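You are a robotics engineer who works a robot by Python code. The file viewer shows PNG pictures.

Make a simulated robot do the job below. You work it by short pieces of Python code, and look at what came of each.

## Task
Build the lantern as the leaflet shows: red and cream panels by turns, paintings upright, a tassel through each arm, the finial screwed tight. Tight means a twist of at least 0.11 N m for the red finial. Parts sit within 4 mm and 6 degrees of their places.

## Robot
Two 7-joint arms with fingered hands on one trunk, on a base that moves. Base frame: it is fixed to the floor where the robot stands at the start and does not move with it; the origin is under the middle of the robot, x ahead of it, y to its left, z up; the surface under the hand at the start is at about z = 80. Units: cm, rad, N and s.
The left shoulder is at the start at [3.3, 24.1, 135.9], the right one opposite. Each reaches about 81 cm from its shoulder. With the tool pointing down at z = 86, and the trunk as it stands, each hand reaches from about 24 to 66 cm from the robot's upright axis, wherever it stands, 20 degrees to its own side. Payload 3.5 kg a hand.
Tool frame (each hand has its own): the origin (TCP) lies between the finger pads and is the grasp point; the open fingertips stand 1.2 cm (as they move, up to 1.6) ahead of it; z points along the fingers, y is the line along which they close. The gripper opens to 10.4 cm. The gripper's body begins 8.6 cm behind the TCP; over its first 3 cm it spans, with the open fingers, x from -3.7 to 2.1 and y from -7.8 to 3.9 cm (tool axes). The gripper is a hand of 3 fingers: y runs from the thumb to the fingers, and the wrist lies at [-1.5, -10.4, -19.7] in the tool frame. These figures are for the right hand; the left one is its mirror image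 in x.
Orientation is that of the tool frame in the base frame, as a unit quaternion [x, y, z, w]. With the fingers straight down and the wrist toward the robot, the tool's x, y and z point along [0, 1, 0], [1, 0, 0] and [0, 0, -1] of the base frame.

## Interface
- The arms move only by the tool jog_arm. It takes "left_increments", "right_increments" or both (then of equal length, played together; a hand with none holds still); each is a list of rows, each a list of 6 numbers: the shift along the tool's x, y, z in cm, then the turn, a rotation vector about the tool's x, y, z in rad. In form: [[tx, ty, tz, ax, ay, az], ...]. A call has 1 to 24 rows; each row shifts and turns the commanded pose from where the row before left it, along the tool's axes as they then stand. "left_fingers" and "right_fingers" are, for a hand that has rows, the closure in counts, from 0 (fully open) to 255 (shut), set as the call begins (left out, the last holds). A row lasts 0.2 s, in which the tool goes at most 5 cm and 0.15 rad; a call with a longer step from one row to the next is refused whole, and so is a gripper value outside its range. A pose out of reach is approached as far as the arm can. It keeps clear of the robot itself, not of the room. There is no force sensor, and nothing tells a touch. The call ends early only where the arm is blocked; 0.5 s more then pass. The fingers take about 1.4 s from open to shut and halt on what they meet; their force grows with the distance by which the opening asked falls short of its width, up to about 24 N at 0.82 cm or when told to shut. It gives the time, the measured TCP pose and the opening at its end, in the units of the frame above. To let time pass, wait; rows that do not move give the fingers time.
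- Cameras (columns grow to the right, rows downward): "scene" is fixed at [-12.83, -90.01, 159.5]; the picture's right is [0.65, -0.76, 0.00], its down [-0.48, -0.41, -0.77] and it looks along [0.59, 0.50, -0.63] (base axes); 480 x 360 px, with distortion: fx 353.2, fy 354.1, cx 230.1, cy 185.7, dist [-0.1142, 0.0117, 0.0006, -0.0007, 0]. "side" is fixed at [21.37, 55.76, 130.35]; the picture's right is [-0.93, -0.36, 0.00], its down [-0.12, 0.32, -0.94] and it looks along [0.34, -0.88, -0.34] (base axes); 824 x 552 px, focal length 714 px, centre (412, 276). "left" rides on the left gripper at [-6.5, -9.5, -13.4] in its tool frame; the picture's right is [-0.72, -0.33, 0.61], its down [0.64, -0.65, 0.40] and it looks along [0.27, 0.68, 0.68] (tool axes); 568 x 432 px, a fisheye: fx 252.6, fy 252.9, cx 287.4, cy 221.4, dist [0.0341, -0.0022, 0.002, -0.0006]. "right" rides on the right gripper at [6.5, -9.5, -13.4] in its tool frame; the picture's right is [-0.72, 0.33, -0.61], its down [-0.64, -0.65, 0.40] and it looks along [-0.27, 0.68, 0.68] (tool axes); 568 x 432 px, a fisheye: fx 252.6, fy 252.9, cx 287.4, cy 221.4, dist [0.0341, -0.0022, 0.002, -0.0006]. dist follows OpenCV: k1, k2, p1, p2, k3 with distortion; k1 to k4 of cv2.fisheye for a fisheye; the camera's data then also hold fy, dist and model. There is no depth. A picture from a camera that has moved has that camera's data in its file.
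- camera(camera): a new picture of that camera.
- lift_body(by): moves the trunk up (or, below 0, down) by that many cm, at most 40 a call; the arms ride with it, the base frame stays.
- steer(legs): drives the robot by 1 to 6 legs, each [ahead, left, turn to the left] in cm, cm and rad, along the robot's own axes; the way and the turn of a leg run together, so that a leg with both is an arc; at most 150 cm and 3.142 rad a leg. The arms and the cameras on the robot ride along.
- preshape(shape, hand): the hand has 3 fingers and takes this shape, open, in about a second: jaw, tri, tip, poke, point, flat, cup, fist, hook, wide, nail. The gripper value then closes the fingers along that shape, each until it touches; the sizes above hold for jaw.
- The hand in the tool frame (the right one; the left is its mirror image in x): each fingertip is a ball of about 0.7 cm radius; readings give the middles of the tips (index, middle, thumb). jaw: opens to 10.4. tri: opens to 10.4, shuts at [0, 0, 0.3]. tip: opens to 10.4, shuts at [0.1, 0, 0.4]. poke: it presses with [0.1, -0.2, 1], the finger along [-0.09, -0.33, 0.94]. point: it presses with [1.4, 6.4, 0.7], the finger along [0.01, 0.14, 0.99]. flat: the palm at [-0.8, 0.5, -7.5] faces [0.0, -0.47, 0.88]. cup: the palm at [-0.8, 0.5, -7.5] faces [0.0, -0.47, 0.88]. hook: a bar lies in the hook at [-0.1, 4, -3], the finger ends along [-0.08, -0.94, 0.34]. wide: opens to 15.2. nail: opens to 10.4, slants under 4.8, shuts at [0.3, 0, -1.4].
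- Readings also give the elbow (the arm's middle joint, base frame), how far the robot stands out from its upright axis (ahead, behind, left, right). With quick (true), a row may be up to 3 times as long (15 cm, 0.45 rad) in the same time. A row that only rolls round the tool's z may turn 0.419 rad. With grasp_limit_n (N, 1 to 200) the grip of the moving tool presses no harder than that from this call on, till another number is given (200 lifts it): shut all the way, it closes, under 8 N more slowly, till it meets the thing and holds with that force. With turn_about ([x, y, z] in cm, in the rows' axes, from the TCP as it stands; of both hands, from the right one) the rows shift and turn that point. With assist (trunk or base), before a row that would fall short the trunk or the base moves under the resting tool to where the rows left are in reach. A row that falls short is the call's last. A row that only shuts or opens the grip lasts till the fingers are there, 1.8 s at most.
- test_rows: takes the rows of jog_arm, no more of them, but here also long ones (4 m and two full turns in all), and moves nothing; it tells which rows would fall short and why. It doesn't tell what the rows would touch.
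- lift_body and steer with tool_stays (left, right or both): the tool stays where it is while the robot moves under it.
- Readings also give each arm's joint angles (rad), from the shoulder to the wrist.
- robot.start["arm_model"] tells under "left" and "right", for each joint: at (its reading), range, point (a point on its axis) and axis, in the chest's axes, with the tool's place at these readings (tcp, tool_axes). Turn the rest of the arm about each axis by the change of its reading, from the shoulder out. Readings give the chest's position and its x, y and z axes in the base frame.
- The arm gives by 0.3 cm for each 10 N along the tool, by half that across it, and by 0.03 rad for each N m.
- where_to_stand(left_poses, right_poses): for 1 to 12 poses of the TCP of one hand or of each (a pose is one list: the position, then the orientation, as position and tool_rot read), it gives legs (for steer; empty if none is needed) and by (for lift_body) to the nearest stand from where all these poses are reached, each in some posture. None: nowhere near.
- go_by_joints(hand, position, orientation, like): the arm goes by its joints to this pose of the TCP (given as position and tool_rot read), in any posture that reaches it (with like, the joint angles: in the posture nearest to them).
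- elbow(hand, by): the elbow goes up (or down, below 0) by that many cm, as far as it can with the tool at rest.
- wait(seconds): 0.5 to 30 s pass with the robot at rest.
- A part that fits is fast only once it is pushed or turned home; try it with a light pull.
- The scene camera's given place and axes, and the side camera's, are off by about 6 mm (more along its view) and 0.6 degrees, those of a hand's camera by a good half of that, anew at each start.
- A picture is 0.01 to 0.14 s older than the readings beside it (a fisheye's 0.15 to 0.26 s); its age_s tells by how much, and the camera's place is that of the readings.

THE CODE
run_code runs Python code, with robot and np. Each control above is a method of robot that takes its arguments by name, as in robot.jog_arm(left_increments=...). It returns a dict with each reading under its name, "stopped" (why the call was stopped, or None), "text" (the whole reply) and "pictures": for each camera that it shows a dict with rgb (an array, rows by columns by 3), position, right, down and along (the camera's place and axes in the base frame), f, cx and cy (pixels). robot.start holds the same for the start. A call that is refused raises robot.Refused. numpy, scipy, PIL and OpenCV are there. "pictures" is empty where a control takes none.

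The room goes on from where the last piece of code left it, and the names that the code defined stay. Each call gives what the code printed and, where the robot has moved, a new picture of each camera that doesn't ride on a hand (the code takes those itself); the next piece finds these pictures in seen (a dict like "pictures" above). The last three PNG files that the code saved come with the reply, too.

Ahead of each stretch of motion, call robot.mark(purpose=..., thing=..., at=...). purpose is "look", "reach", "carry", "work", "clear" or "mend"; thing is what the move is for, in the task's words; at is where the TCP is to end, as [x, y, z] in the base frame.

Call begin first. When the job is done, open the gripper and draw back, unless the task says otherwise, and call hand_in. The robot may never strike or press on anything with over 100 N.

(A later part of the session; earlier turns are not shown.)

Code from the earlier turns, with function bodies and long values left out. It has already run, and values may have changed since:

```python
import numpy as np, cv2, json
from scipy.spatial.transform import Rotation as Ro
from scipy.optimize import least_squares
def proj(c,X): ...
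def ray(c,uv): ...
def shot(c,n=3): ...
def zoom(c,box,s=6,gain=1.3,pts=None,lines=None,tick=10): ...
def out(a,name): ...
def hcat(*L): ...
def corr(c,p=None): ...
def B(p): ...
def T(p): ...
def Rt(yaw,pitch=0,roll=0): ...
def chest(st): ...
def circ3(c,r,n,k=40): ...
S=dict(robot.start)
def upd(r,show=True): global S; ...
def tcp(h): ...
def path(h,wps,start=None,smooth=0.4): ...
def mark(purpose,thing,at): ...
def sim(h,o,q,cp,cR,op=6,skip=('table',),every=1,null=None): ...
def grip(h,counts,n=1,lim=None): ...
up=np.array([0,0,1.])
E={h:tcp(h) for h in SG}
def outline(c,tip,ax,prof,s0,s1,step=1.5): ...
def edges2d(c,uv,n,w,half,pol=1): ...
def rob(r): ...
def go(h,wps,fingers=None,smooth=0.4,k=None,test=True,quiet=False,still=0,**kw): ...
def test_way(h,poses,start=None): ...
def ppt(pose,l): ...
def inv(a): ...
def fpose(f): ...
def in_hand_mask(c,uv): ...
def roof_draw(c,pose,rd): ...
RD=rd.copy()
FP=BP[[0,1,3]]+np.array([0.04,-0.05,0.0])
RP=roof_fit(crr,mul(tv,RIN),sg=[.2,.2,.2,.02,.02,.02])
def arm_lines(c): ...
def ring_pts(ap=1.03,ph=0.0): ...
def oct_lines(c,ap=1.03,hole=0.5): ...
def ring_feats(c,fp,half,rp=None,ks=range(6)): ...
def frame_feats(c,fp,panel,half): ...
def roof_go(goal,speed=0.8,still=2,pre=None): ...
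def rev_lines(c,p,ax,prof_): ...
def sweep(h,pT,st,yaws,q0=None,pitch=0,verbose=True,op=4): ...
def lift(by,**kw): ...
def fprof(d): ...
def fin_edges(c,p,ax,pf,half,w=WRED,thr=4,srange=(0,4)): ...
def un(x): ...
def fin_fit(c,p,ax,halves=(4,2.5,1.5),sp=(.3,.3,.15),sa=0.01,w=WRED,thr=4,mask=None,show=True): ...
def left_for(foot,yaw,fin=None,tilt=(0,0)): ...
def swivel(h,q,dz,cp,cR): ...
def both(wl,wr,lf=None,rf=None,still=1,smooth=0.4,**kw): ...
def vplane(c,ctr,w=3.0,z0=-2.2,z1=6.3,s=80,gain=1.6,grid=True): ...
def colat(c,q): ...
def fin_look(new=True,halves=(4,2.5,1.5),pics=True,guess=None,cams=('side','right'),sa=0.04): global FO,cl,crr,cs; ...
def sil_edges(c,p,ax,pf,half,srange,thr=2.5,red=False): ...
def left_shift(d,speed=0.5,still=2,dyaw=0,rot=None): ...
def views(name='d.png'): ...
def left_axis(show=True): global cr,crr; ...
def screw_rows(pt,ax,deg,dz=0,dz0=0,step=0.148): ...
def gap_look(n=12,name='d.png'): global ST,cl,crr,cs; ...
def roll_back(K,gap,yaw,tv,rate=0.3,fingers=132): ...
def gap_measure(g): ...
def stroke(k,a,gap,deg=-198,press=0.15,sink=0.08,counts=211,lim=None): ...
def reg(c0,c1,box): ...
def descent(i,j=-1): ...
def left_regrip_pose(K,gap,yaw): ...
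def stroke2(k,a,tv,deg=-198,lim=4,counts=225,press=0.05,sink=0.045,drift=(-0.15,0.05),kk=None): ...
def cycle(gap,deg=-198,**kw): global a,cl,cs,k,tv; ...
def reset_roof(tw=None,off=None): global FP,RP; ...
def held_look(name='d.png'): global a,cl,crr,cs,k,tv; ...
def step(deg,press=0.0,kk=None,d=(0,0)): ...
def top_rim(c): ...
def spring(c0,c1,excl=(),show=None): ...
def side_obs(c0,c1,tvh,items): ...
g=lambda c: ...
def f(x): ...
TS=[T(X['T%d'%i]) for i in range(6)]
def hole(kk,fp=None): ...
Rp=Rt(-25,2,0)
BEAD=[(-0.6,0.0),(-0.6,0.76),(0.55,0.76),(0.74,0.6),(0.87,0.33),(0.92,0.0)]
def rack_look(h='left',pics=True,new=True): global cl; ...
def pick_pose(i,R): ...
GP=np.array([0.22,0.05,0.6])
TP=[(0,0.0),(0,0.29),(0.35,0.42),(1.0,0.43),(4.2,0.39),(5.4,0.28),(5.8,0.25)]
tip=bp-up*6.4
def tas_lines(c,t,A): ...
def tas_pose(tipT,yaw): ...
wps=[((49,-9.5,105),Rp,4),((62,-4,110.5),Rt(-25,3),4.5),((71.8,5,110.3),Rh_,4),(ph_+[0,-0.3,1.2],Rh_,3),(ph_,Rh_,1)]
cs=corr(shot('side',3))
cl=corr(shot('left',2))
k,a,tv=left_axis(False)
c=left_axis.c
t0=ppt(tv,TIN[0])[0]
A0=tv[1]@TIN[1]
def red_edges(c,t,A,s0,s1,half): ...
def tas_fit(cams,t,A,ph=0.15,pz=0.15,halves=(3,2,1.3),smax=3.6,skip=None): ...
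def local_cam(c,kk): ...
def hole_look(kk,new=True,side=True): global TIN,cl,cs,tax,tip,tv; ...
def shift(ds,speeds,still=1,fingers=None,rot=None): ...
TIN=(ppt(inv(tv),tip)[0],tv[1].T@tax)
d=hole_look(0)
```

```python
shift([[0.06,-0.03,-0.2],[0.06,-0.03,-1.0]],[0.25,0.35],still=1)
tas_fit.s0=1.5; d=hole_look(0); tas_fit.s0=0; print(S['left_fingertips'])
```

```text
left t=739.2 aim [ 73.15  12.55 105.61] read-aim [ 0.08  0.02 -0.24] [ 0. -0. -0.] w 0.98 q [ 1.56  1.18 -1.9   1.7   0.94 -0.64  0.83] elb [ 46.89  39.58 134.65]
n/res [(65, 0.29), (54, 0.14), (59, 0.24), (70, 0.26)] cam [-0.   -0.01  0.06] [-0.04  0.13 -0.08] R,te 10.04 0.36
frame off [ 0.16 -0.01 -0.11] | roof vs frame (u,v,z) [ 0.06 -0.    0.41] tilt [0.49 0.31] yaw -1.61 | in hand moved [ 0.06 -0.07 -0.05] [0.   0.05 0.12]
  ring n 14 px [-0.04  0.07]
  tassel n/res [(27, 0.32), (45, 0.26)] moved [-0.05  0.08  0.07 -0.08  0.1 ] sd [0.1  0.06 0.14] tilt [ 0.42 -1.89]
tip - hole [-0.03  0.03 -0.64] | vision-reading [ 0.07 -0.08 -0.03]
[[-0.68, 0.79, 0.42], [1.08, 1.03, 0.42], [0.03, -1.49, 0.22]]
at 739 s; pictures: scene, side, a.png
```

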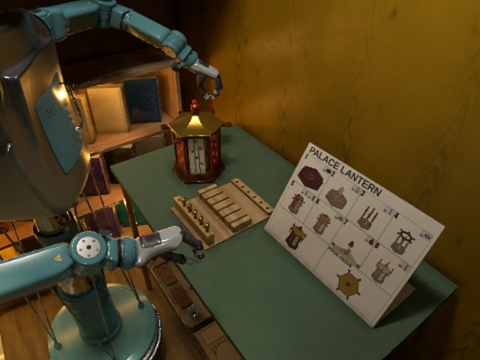

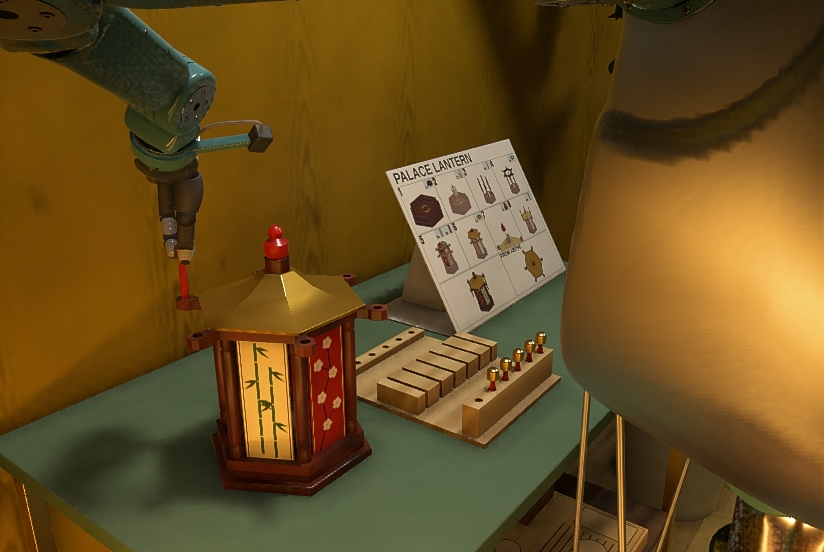

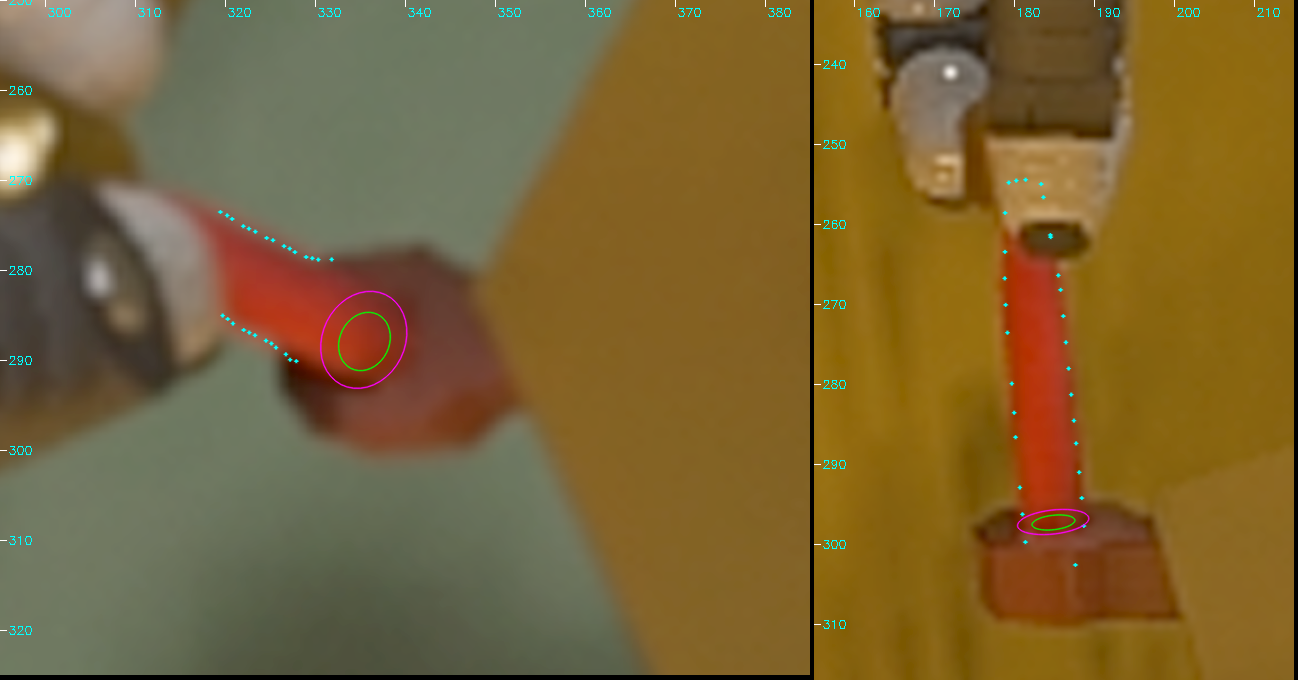

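```python
BI=np.array([0.2,0.03,0.54])
def lower(kk,drop=0.5):
    b=T(ppt(tv,BI)[0]); H=hole(kk,FP); dd=H+[0,0,0.6+drop]-b; print('to go',dd)
    shift([dd*0.7,dd],[1.0,0.5],still=1)
def seat_look(kk):
    global cs,cl,tv
    cs=corr(shot('side',2)); cl=corr(shot('left',2)); _,_,tv=left_axis(False); c=left_axis.c; H=B(hole(kk,FP)); print('bead - hole',T(ppt(tv,BI)[0]-H),S['left_fingertips'])
    u=proj(cs,H)[0]; sc=corr(shot('scene',1)); us=proj(sc,H)[0]
    out(hcat(zoom(c,(250,215,390,335),6,1.5,lines=arm_lines(c)),zoom(cs,(u[0]-35,u[1]-55,u[0]+35,u[1]+65),6,1.5)),'a.png')
lower(0); seat_look(0)
```

```text
to go [ 0.16  0.08 -4.49]
left t=741.1 aim [ 73.39  12.65 100.88] read-aim [-0.05 -0.1   0.05] [ 0.07 -0.09  0.  ] w 0.98 q [ 1.44  1.13 -1.89  1.62  0.83 -0.55  0.92] elb [ 47.54  38.25 132.89]
n/res [(44, 0.32), (55, 0.16), (51, 0.2), (74, 0.23)] cam [-0.04 -0.07  0.  ] [-0.08  0.19  0.13] R,te 10.04 0.36
frame off [ 0.15 -0.   -0.06] | roof vs frame (u,v,z) [0.04 0.05 0.44] tilt [0.45 0.27] yaw -1.83 | in hand moved [-0.04  0.06  0.04] [ 0.03 -0.04 -0.17]
bead - hole [-0.06 -0.01  1.18] [[-0.68, 0.79, 0.42], [1.08, 1.03, 0.42], [0.03, -1.49, 0.22]]
at 741 s; pictures: scene, side, a.png
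```

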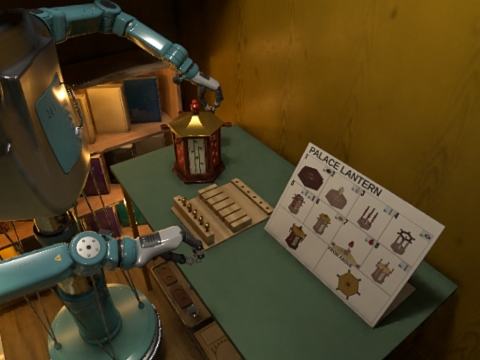

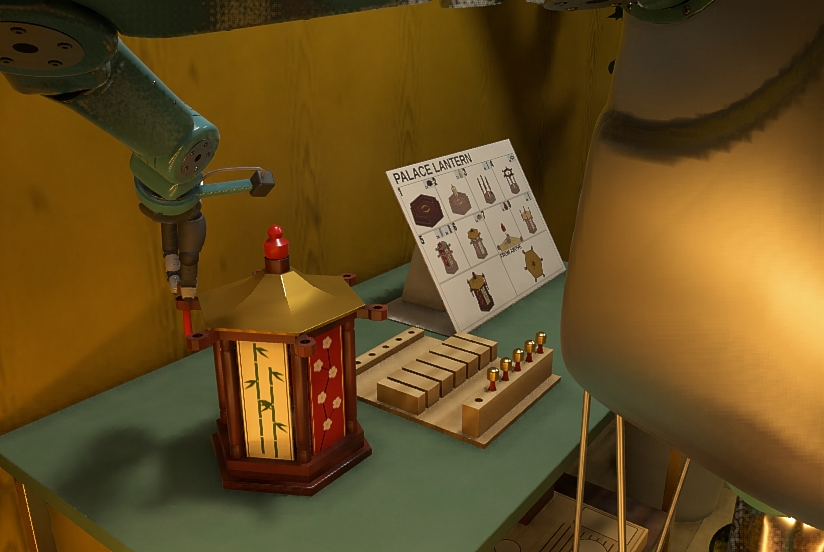

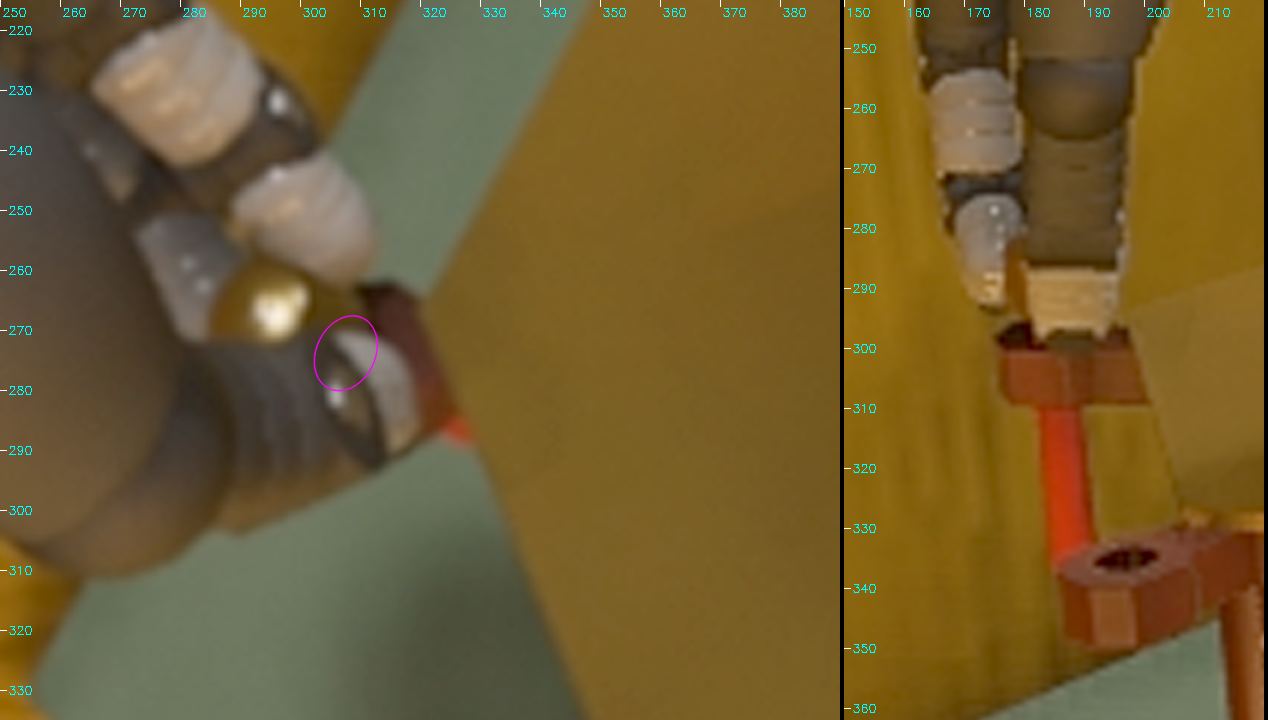

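```python
def to_rack(i,mid,Rr=None):
    Rr=Rp if Rr is None else Rr
    p0=T(tv[0]); mark('clear','tassel',p0+[0,0,4]); grip('left',195,n=1)
    E['left']=tv; mark('reach','tassel',pick_pose(i,Rr)); q=pick_pose(i,Rr)
    wps=[(p0+[0,0,1.5],tv[1],1.0),(p0+[0,0,4],tv[1],2.5)]+mid+[(q+[0.5,0.3,8],Rr,4.5),(q+[0,0,3],Rr,2.5)]
    go('left',wps,still=2,k=0,fingers=178)
to_rack(1,[((71.5,4.5,109),Rt(-28,3),4),((62,-5,108.5),Rp,4.5)])
LEFTIN=[1,2,3,4,5]; tv=rack_look(); cs=corr(shot('side',2)); out(zoom(cs,(160,210,400,380),5,1.5),'a.png')
```

```text
left t=742.4 width 2.54 [[-0.68, 1.92, 0.44], [1.13, 1.91, 0.36], [0.01, -1.99, 0.39]]
left t=746.3 aim [ 46.25 -12.97  90.42] read-aim [0.   0.08 0.1 ] [-0.05 -0.14 -0.3 ] w 3.22 q [ 1.16  0.28 -2.    1.78  0.3  -1.36  1.94] elb [ 49.35  15.17 122.03]
n [27, 41, 41, 42, 31] res 0.16 vision-reading [-0.18 -0.16  0.02] [-0.02 -0.08 -0.17] bead in tool [0.37 0.05 3.72]
at 746 s; pictures: scene, side, c.png, a.png
```

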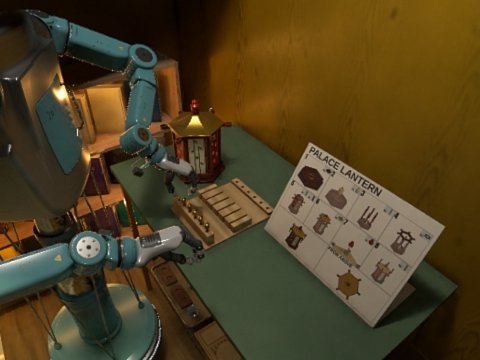

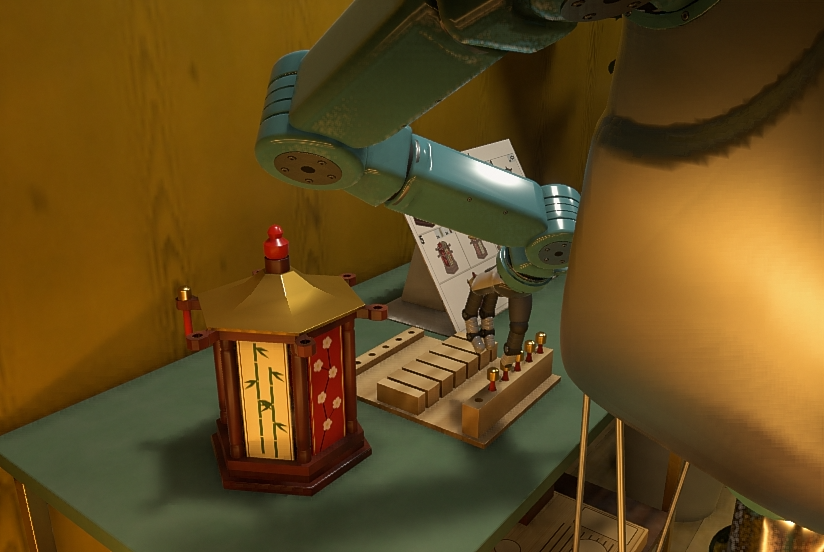

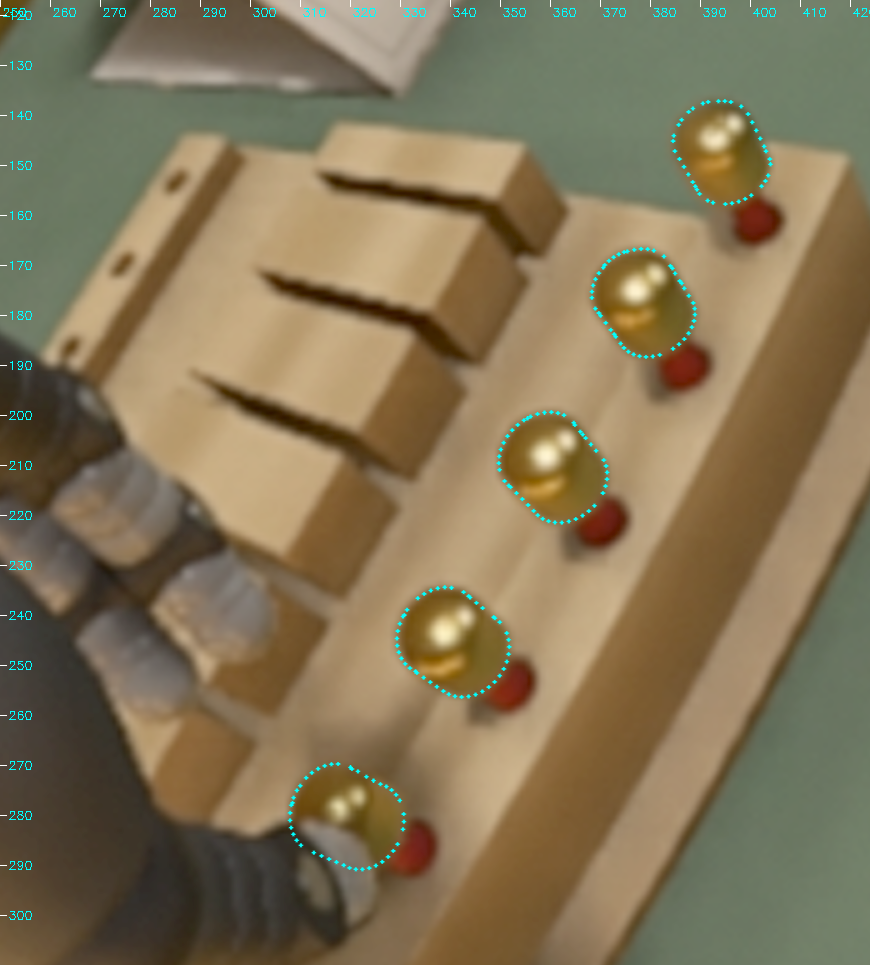

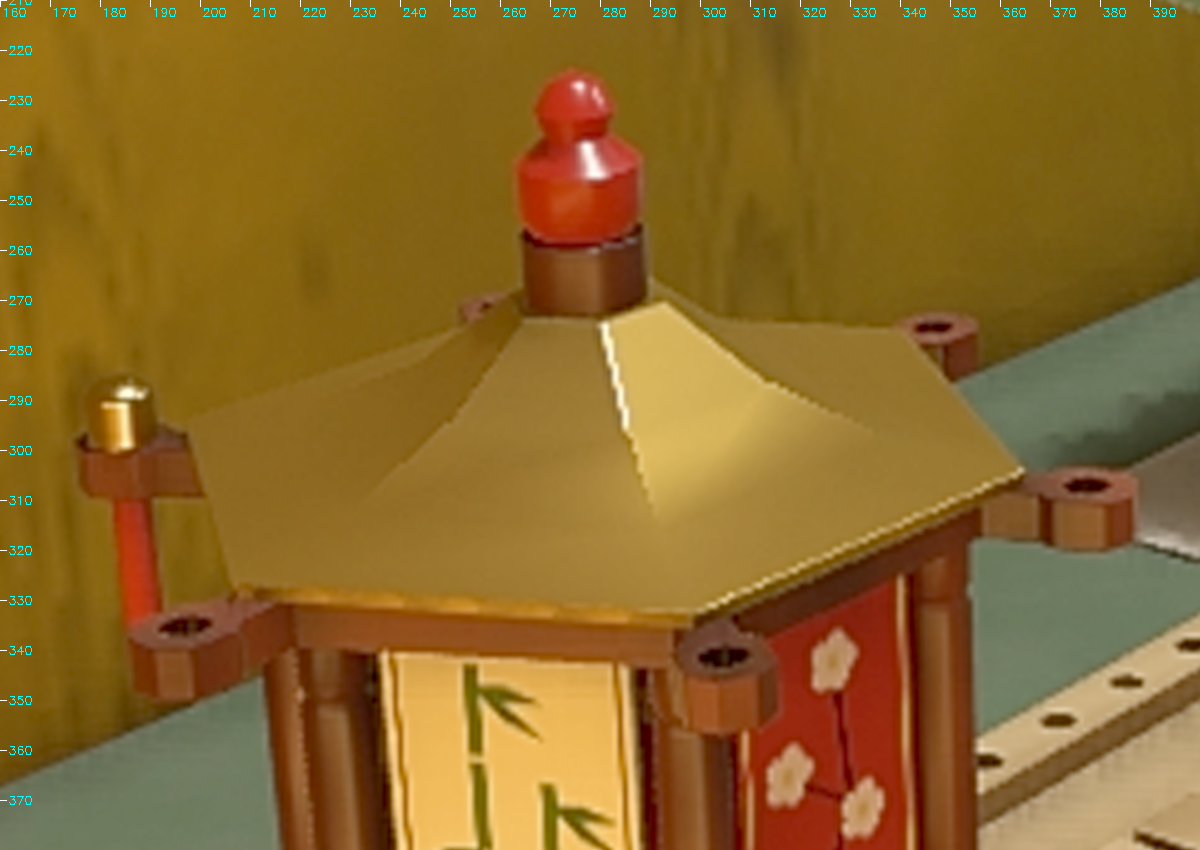

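```python
E['left']=tv; hv=lambda kk,y,z:tas_pose(hole(kk)+[0,0,z],y)
for nm,seq in [('T5',[(pick_pose(5,Rp)+[0,0,8],Rp),(pick_pose(5,Rp),Rp)]),('T4',[(pick_pose(4,Rp)+[0,0,8],Rp),(pick_pose(4,Rp),Rp)]),('T5 -40',[(pick_pose(5,Rt(-38,2))+[0,0,8],Rt(-38,2)),(pick_pose(5,Rt(-38,2)),Rt(-38,2))]),
   ('h5',[((49,-12,105),Rp),((62,-6,109),Rt(-10,2)),hv(5,15,1.5),hv(5,15,-5.3)]),('h4',[((49,-12,105),Rp),hv(4,-10,1.5),hv(4,-10,-5.3)]),('h3',[((47,-12,105),Rp),hv(3,-35,1.5),hv(3,-35,-5.3)]),
   ('h2 35',[((47,-12,105),Rp),((50,1,109),Rt(5,2)),hv(2,35,1.5),hv(2,35,-5.3)]),('h2 25',[((47,-12,105),Rp),((50,1,109),Rt(5,2)),hv(2,25,1.5),hv(2,25,-5.3)]),('h1',[((47,-12,105),Rp),((54,3,109.5),Rt(-10,2)),((57,13,109.5),Rt(0,2)),hv(1,0,1.5),hv(1,0,-5.3)])]:
    print(nm,test_way('left',seq).split('\n')[0])
```

```text
T5 every row is in reach
T4 every row is in reach
T5 -40 every row is in reach
h5 every row is in reach
h4 every row is in reach
h3 every row is in reach
h2 35 every row is in reach
h2 25 every row is in reach
h1 every row is in reach
at 746 s; pictures: scene, side
```

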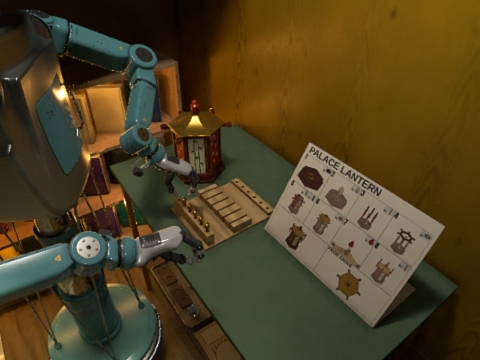

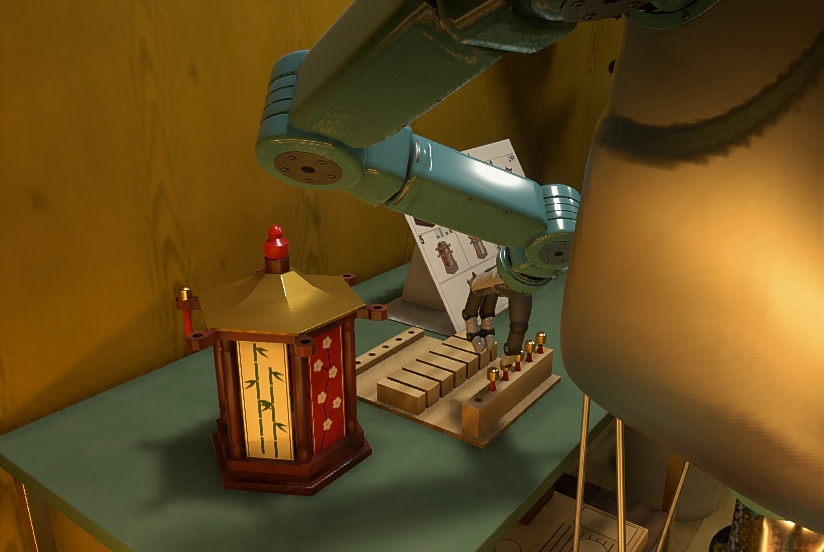

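```python
def pick(i,Rr=None,tol=0.2):
    global tv,BI
    Rr=Rp if Rr is None else Rr; E['left']=tv; q=pick_pose(i,Rr)
    go('left',[(q+[0,0,1.0],Rr,1.3),(q,Rr,0.7)],smooth=0.3,still=1,k=0)
    tv=rack_look(pics=False); b=ppt(inv(tv),B(TS[i]))[0]; d=b-GP
    assert np.linalg.norm(d)<0.6,d
    if np.abs(d).max()>tol: upd(robot.jog_arm(left_increments=[[float(x) for x in d]+[0,0,0]]))
    grip('left',250,n=1,lim=6); tv=rack_look(pics=False); BI=ppt(inv(tv),B(TS[i]))[0]; c2=corr(shot('side',1)); u=proj(c2,B(TS[i]))[0]
    out(hcat(zoom(rack_look.c,(260,220,340,310),7,1.5,pts=outline(rack_look.c,B(TS[i]),up,BEAD,-1,1)[0]),zoom(c2,(u[0]-35,u[1]-45,u[0]+35,u[1]+25),9,1.5,pts=outline(c2,B(TS[i]),up,BEAD,-1,1,step=1)[0])),'a.png')
GP=np.array([0.21,0.08,0.56]); pick(1)
```

```text
left t=747.6 aim [ 46.23 -12.95  87.38] read-aim [0.13 0.04 0.07] [-0.06 -0.14  0.11] w 3.22 q [ 1.1   0.26 -2.01  1.68  0.25 -1.31  1.96] elb [ 47.81  15.05 120.15]
n [40, 46, 45, 44, 38] res 0.17 vision-reading [-0.11 -0.02  0.11] [-0.1  -0.12 -0.12] bead in tool [0.19 0.06 0.74]
left t=749.1 width 1.28 [[-0.61, 1.16, 0.26], [1.1, 0.95, 0.48], [-0.01, -1.38, 0.25]]
n [32, 45, 43, 40, 39] res 0.18 vision-reading [-0.14 -0.   -0.05] [ 0.08  0.   -0.24] bead in tool [0.16 0.09 0.61]
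at 749 s; pictures: scene, side, a.png
```

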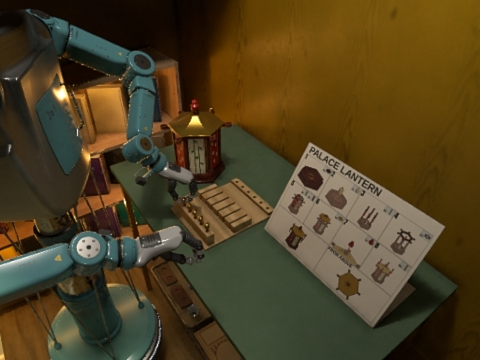

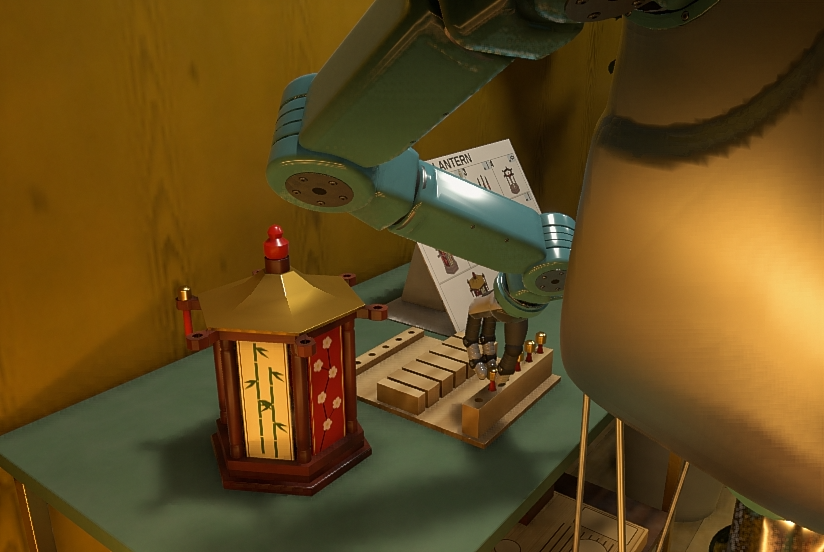

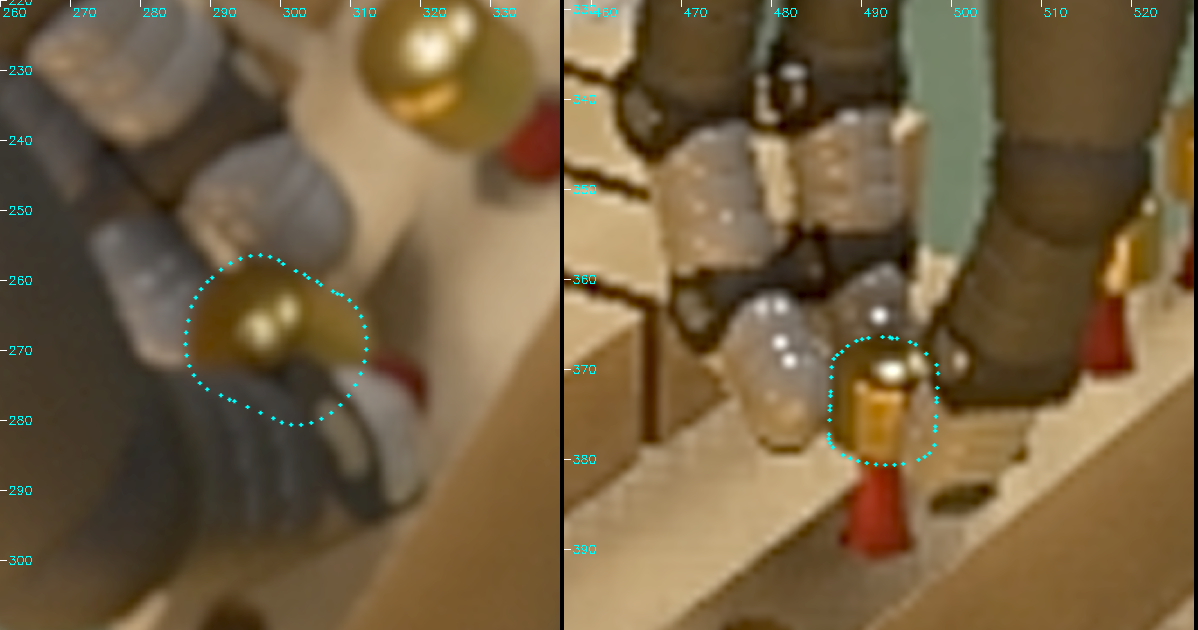

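```python
def carry(kk,yaw,mid,z=1.0,run=True):
    global TIN,TIN0,LEFTIN
    u_=tv[1].T@up; TIN=(BI-6.4*u_,u_); TIN0=TIN; E['left']=tv; p0=T(tv[0]); ph_,Rh_=tas_pose(hole(kk,FP)+[0,0,z],yaw)
    mark('carry','tassel',ph_-[0,0,z+5.3])
    wps=[(p0+[0,0,0.9],tv[1],0.6),(p0+[0,0,5],tv[1],1.4),(p0+[0,0,8],tv[1],3)]+[(m[0],Rh_ if m[1] is None else m[1],*m[2:]) for m in mid]+[(ph_+[0,0,1.0],Rh_,3),(ph_,Rh_,1)]
    st,o=path('left',wps,start=E['left']); tips=np.array([T(ppt(x,TIN[0])[0]) for x in o]); R_=np.hypot(tips[:,0]-FP[0],tips[:,1]-FP[1])
    top=np.interp(R_,[0,2.2,2.3,4,6,10,12.8,13.8],[108.5,108.5,103.3,101.8,100.7,99.7,99.3,80]); print('rows',len(o),'tip clearance',np.round((tips[:,2]-top)[R_<13.5],1))
    assert (tips[:,2]-top)[R_<13.5].min()>0.5
    if not run:
        cp,cR=chest(S); sim('left',o,np.array(S['left_joint angles']),cp,cR,op=1.5,every=2); return
    go('left',wps,still=1,k=0); LEFTIN=LEFTIN[1:]
carry(5,20,[((49,-12.5,102),Rt(-20,2),4.5),((62,-7.5,108.8),Rt(2,2),4.5),((71.5,-0.5,109),None,4)])
d=hole_look(5)
```

```text
rows 18 tip clearance [2.5 2.4 2.2 1.6 1.  0.7]
left t=753.1 aim [ 73.3    1.11 107.22] read-aim [ 0.05  0.2  -0.01] [ 0.11  0.13 -0.07] w 0.88 q [ 1.47  0.64 -1.67  1.48  0.8  -1.48  1.76] elb [ 52.8   24.39 132.04]
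n/res [(50, 0.34), (44, 0.14), (31, 0.14), (75, 0.23)] cam [ 0.17  0.05 -0.15] [-0.21 -0.15  0.27] R,te 10.04 0.36
frame off [ 0.15 -0.01 -0.15] | roof vs frame (u,v,z) [0.03 0.04 0.44] tilt [0.54 0.4 ] yaw -1.61 | in hand moved [-0.   -0.01 -0.  ] [-0.12  0.09  0.13]
  ring n 19 px [-0.15  0.05]
  tassel n/res [(36, 0.08), (61, 0.13)] moved [0.02 0.08 0.09 0.02 0.12] sd [0.02 0.02 0.04] tilt [ 0.86 -1.06]
tip - hole [0.05 0.14 0.99] | vision-reading [ 0.01 -0.22 -0.12]
at 753 s; pictures: scene, side, a.png
```

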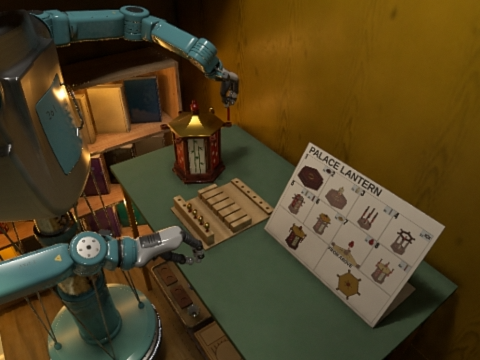

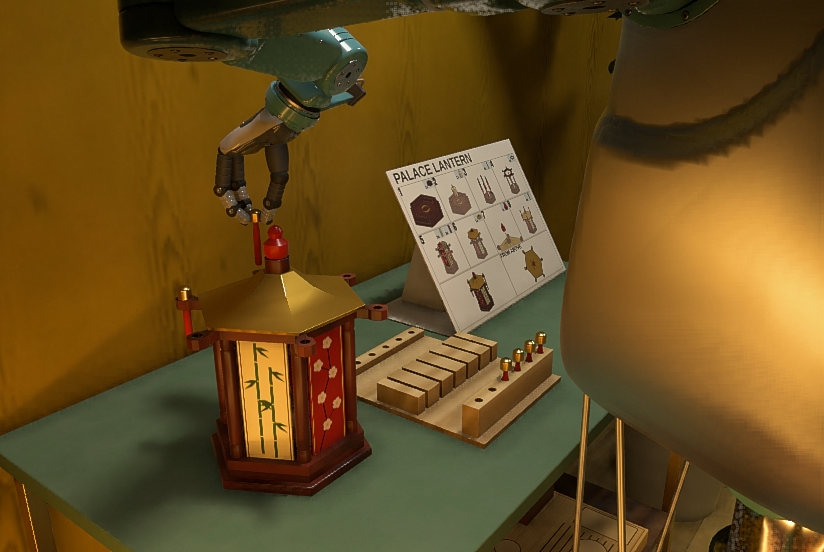

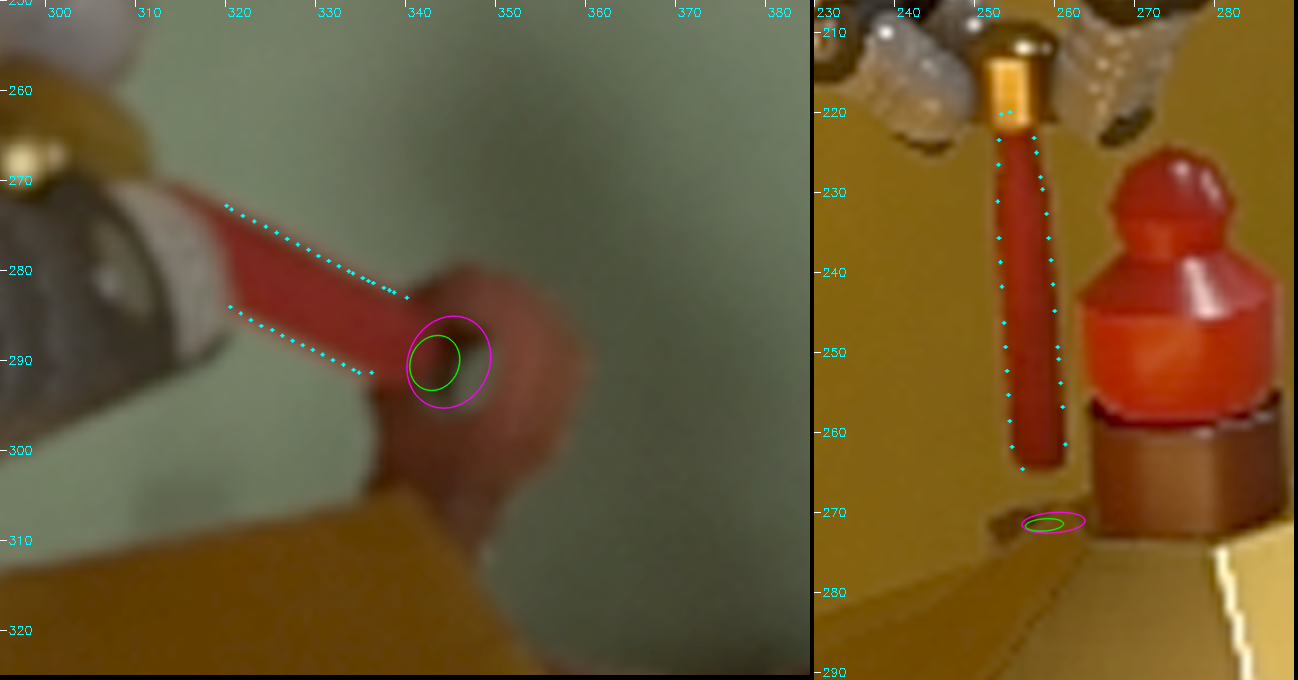

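```python
def enter(kk,d,depth=0.55):
    global TIN
    TIN=(ppt(inv(tv),tip)[0],tv[1].T@tax)
    shift([[-d[0],-d[1],-(d[2]-0.35)],[-d[0],-d[1],-(d[2]+depth)]],[0.4,0.3],still=1)
    tas_fit.s0=1.5; d2=hole_look(kk); tas_fit.s0=0; print(S['left_fingertips']); return d2
d=enter(5,d)
```

```text
left t=754.7 aim [ 73.3    1.17 105.67] read-aim [ 0.12 -0.22  0.09] [ 0.1  -0.05  0.16] w 0.89 q [ 1.44  0.63 -1.67  1.46  0.78 -1.46  1.77] elb [ 52.56  24.16 131.09]
n/res [(40, 0.28), (45, 0.2), (25, 0.17), (78, 0.24)] cam [ 0.19 -0.16  0.07] [ 0.21 -0.13  0.07] R,te 10.04 0.36
frame off [ 0.21 -0.09 -0.31] | roof vs frame (u,v,z) [0.01 0.11 0.46] tilt [0.72 0.43] yaw -1.46 | in hand moved [ 0.04 -0.01  0.02] [-0.03  0.18 -0.  ]
  ring n 14 px [-0.1   0.06]
  tassel n/res [(24, 0.12), (39, 0.09)] moved [-0.07 -0.08 -0.02 -0.03  0.04] sd [0.05 0.05 0.14] tilt [ 0.86 -0.32]
tip - hole [ 0.13 -0.05 -0.37] | vision-reading [ 0.07 -0.04 -0.08]
[[-0.66, 0.91, 0.45], [1.14, 0.88, 0.41], [-0.12, -1.33, 0.39]]
at 755 s; pictures: scene, side, a.png
```

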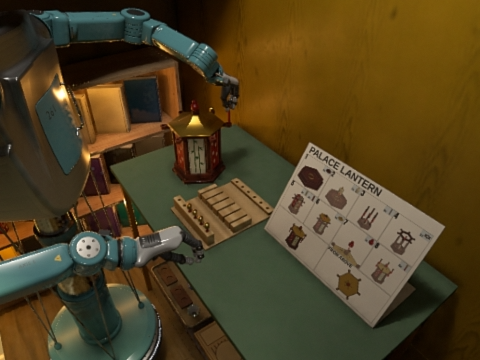

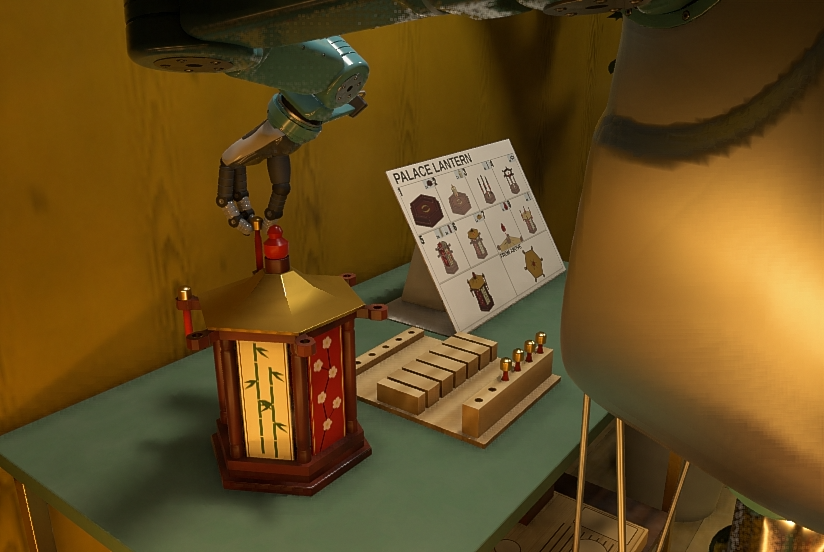

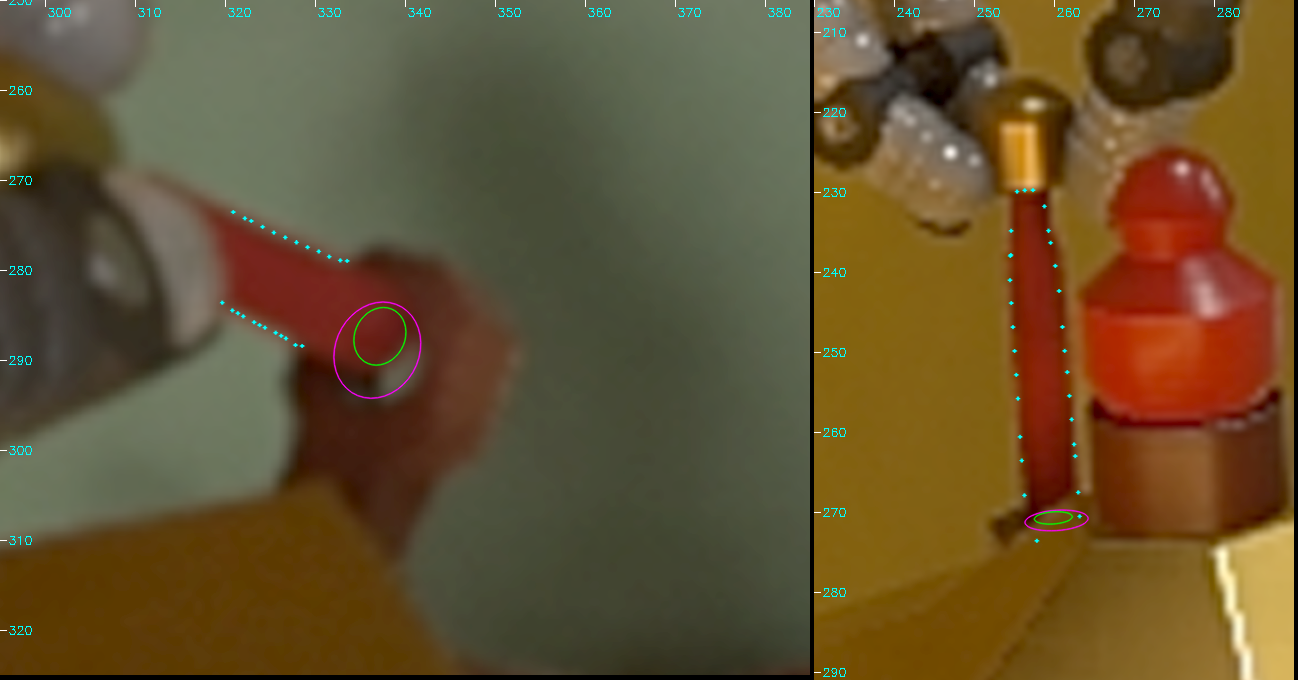

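```python
c=local_cam(left_axis.c,5); H=B(hole(5,FP))
t0=ppt(tv,TIN[0])[0]+up*0.45; A0=tv[1]@TIN[1]
tip,tax=tas_fit([c,cs],t0,A0,pz=0.08); print(T(tip-H)); bc_=tip+tax*6.4; print('bead in tool',ppt(inv(tv),bc_)[0])
hl=lambda c:[(proj(c,circ3(H,0.5,up)),(255,0,255))]
out(hcat(zoom(c,(275,245,365,320),10,1.9,pts=np.vstack([tas_lines(c,tip,tax)[::2],outline(c,bc_,tax,BEAD,-1,1)[0]]),lines=hl(c)),zoom(cs,(230,205,290,285),10,1.5,pts=np.vstack([tas_lines(cs,tip,tax)[::3],outline(cs,bc_,tax,BEAD,-1,1)[0]]),lines=hl(cs))),'a.png')
out(hcat(zoom(c,(320,270,360,310),20,2.2),zoom(corr(shot('scene',1)),(210,85,250,145),14,1.5)),'b.png')
```

```text
ring n 14 px [-0.1   0.06]
  tassel n/res [(38, 0.09), (52, 0.1)] moved [-0.07 -0.07 -0.01 -0.04 -0.03] sd [0.02 0.03 0.05] tilt [ 0.97 -0.48]
[ 0.13 -0.05  0.  ]
bead in tool [0.11 0.18 0.07]
at 755 s; pictures: a.png, b.png
```

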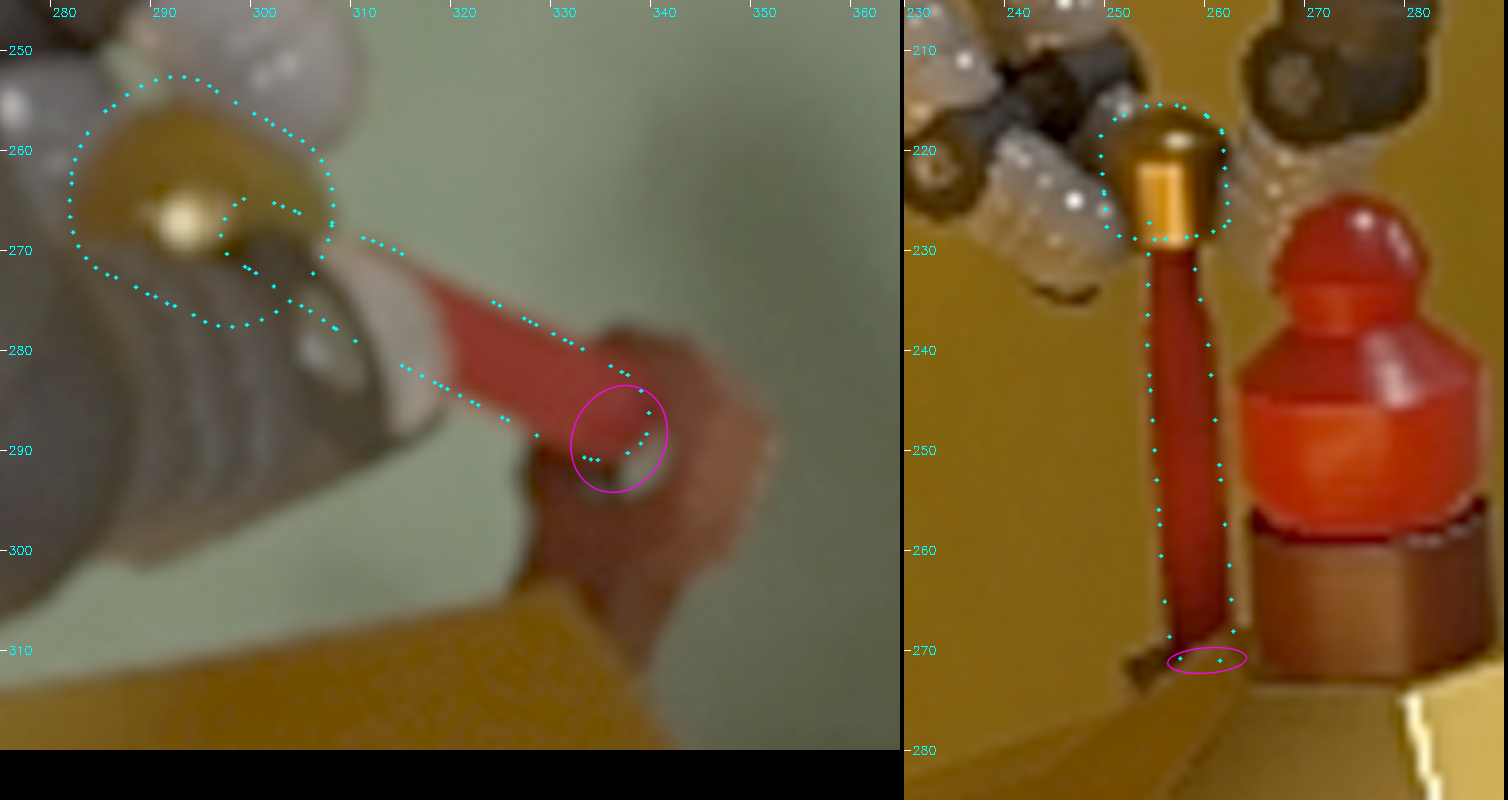

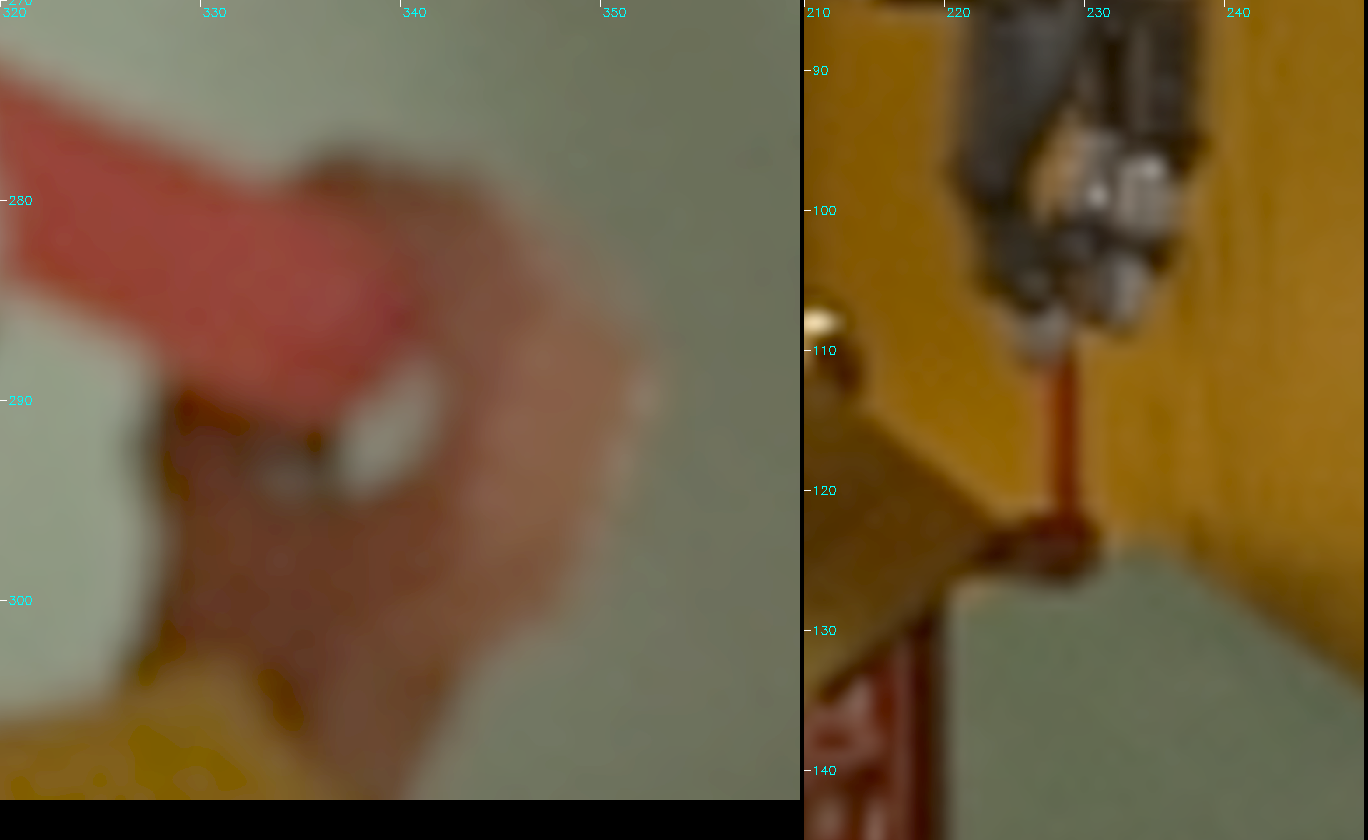

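```python
TIN=(ppt(inv(tv),tip)[0],tv[1].T@tax); mark('mend','tassel',T(tv[0])-[0,0,4.5])
shift([[-0.05,0.02,0.25],[-0.2,0.1,0.28]],[0.3,0.2],still=1)
d=hole_look(5); print('bead in tool',ppt(inv(tv),tip+6.4*tax)[0],S['left_fingertips']); out(zoom(cl,(320,270,360,310),20,2.2),'b.png')
```

```text
left t=755.6 aim [ 73.21   1.05 106.04] read-aim [-0.03  0.23 -0.11] [ 0.06  0.1  -0.16] w 0.85 q [ 1.44  0.63 -1.67  1.47  0.78 -1.47  1.77] elb [ 52.78  24.24 131.08]
n/res [(45, 0.28), (43, 0.13), (28, 0.11), (74, 0.17)] cam [ 0.19  0.04 -0.03] [ 0.05 -0.09  0.16] R,te 10.04 0.36
frame off [ 0.16 -0.03 -0.25] | roof vs frame (u,v,z) [0.   0.08 0.45] tilt [0.54 0.38] yaw -1.42 | in hand moved [-0.06  0.03 -0.01] [ 0.05 -0.18  0.09]
  ring n 18 px [-0.1  -0.11]
  tassel n/res [(37, 0.11), (57, 0.13)] moved [ 0.18 -0.06 -0.02  0.04 -0.04] sd [0.03 0.03 0.06] tilt [-0.55  0.23]
tip - hole [ 0.09 -0.08 -0.01] | vision-reading [ 0.08 -0.29 -0.22]
bead in tool [0.15 0.17 0.11] [[-0.66, 0.91, 0.45], [1.14, 0.88, 0.41], [-0.12, -1.33, 0.39]]
at 756 s; pictures: scene, side, a.png, b.png
```

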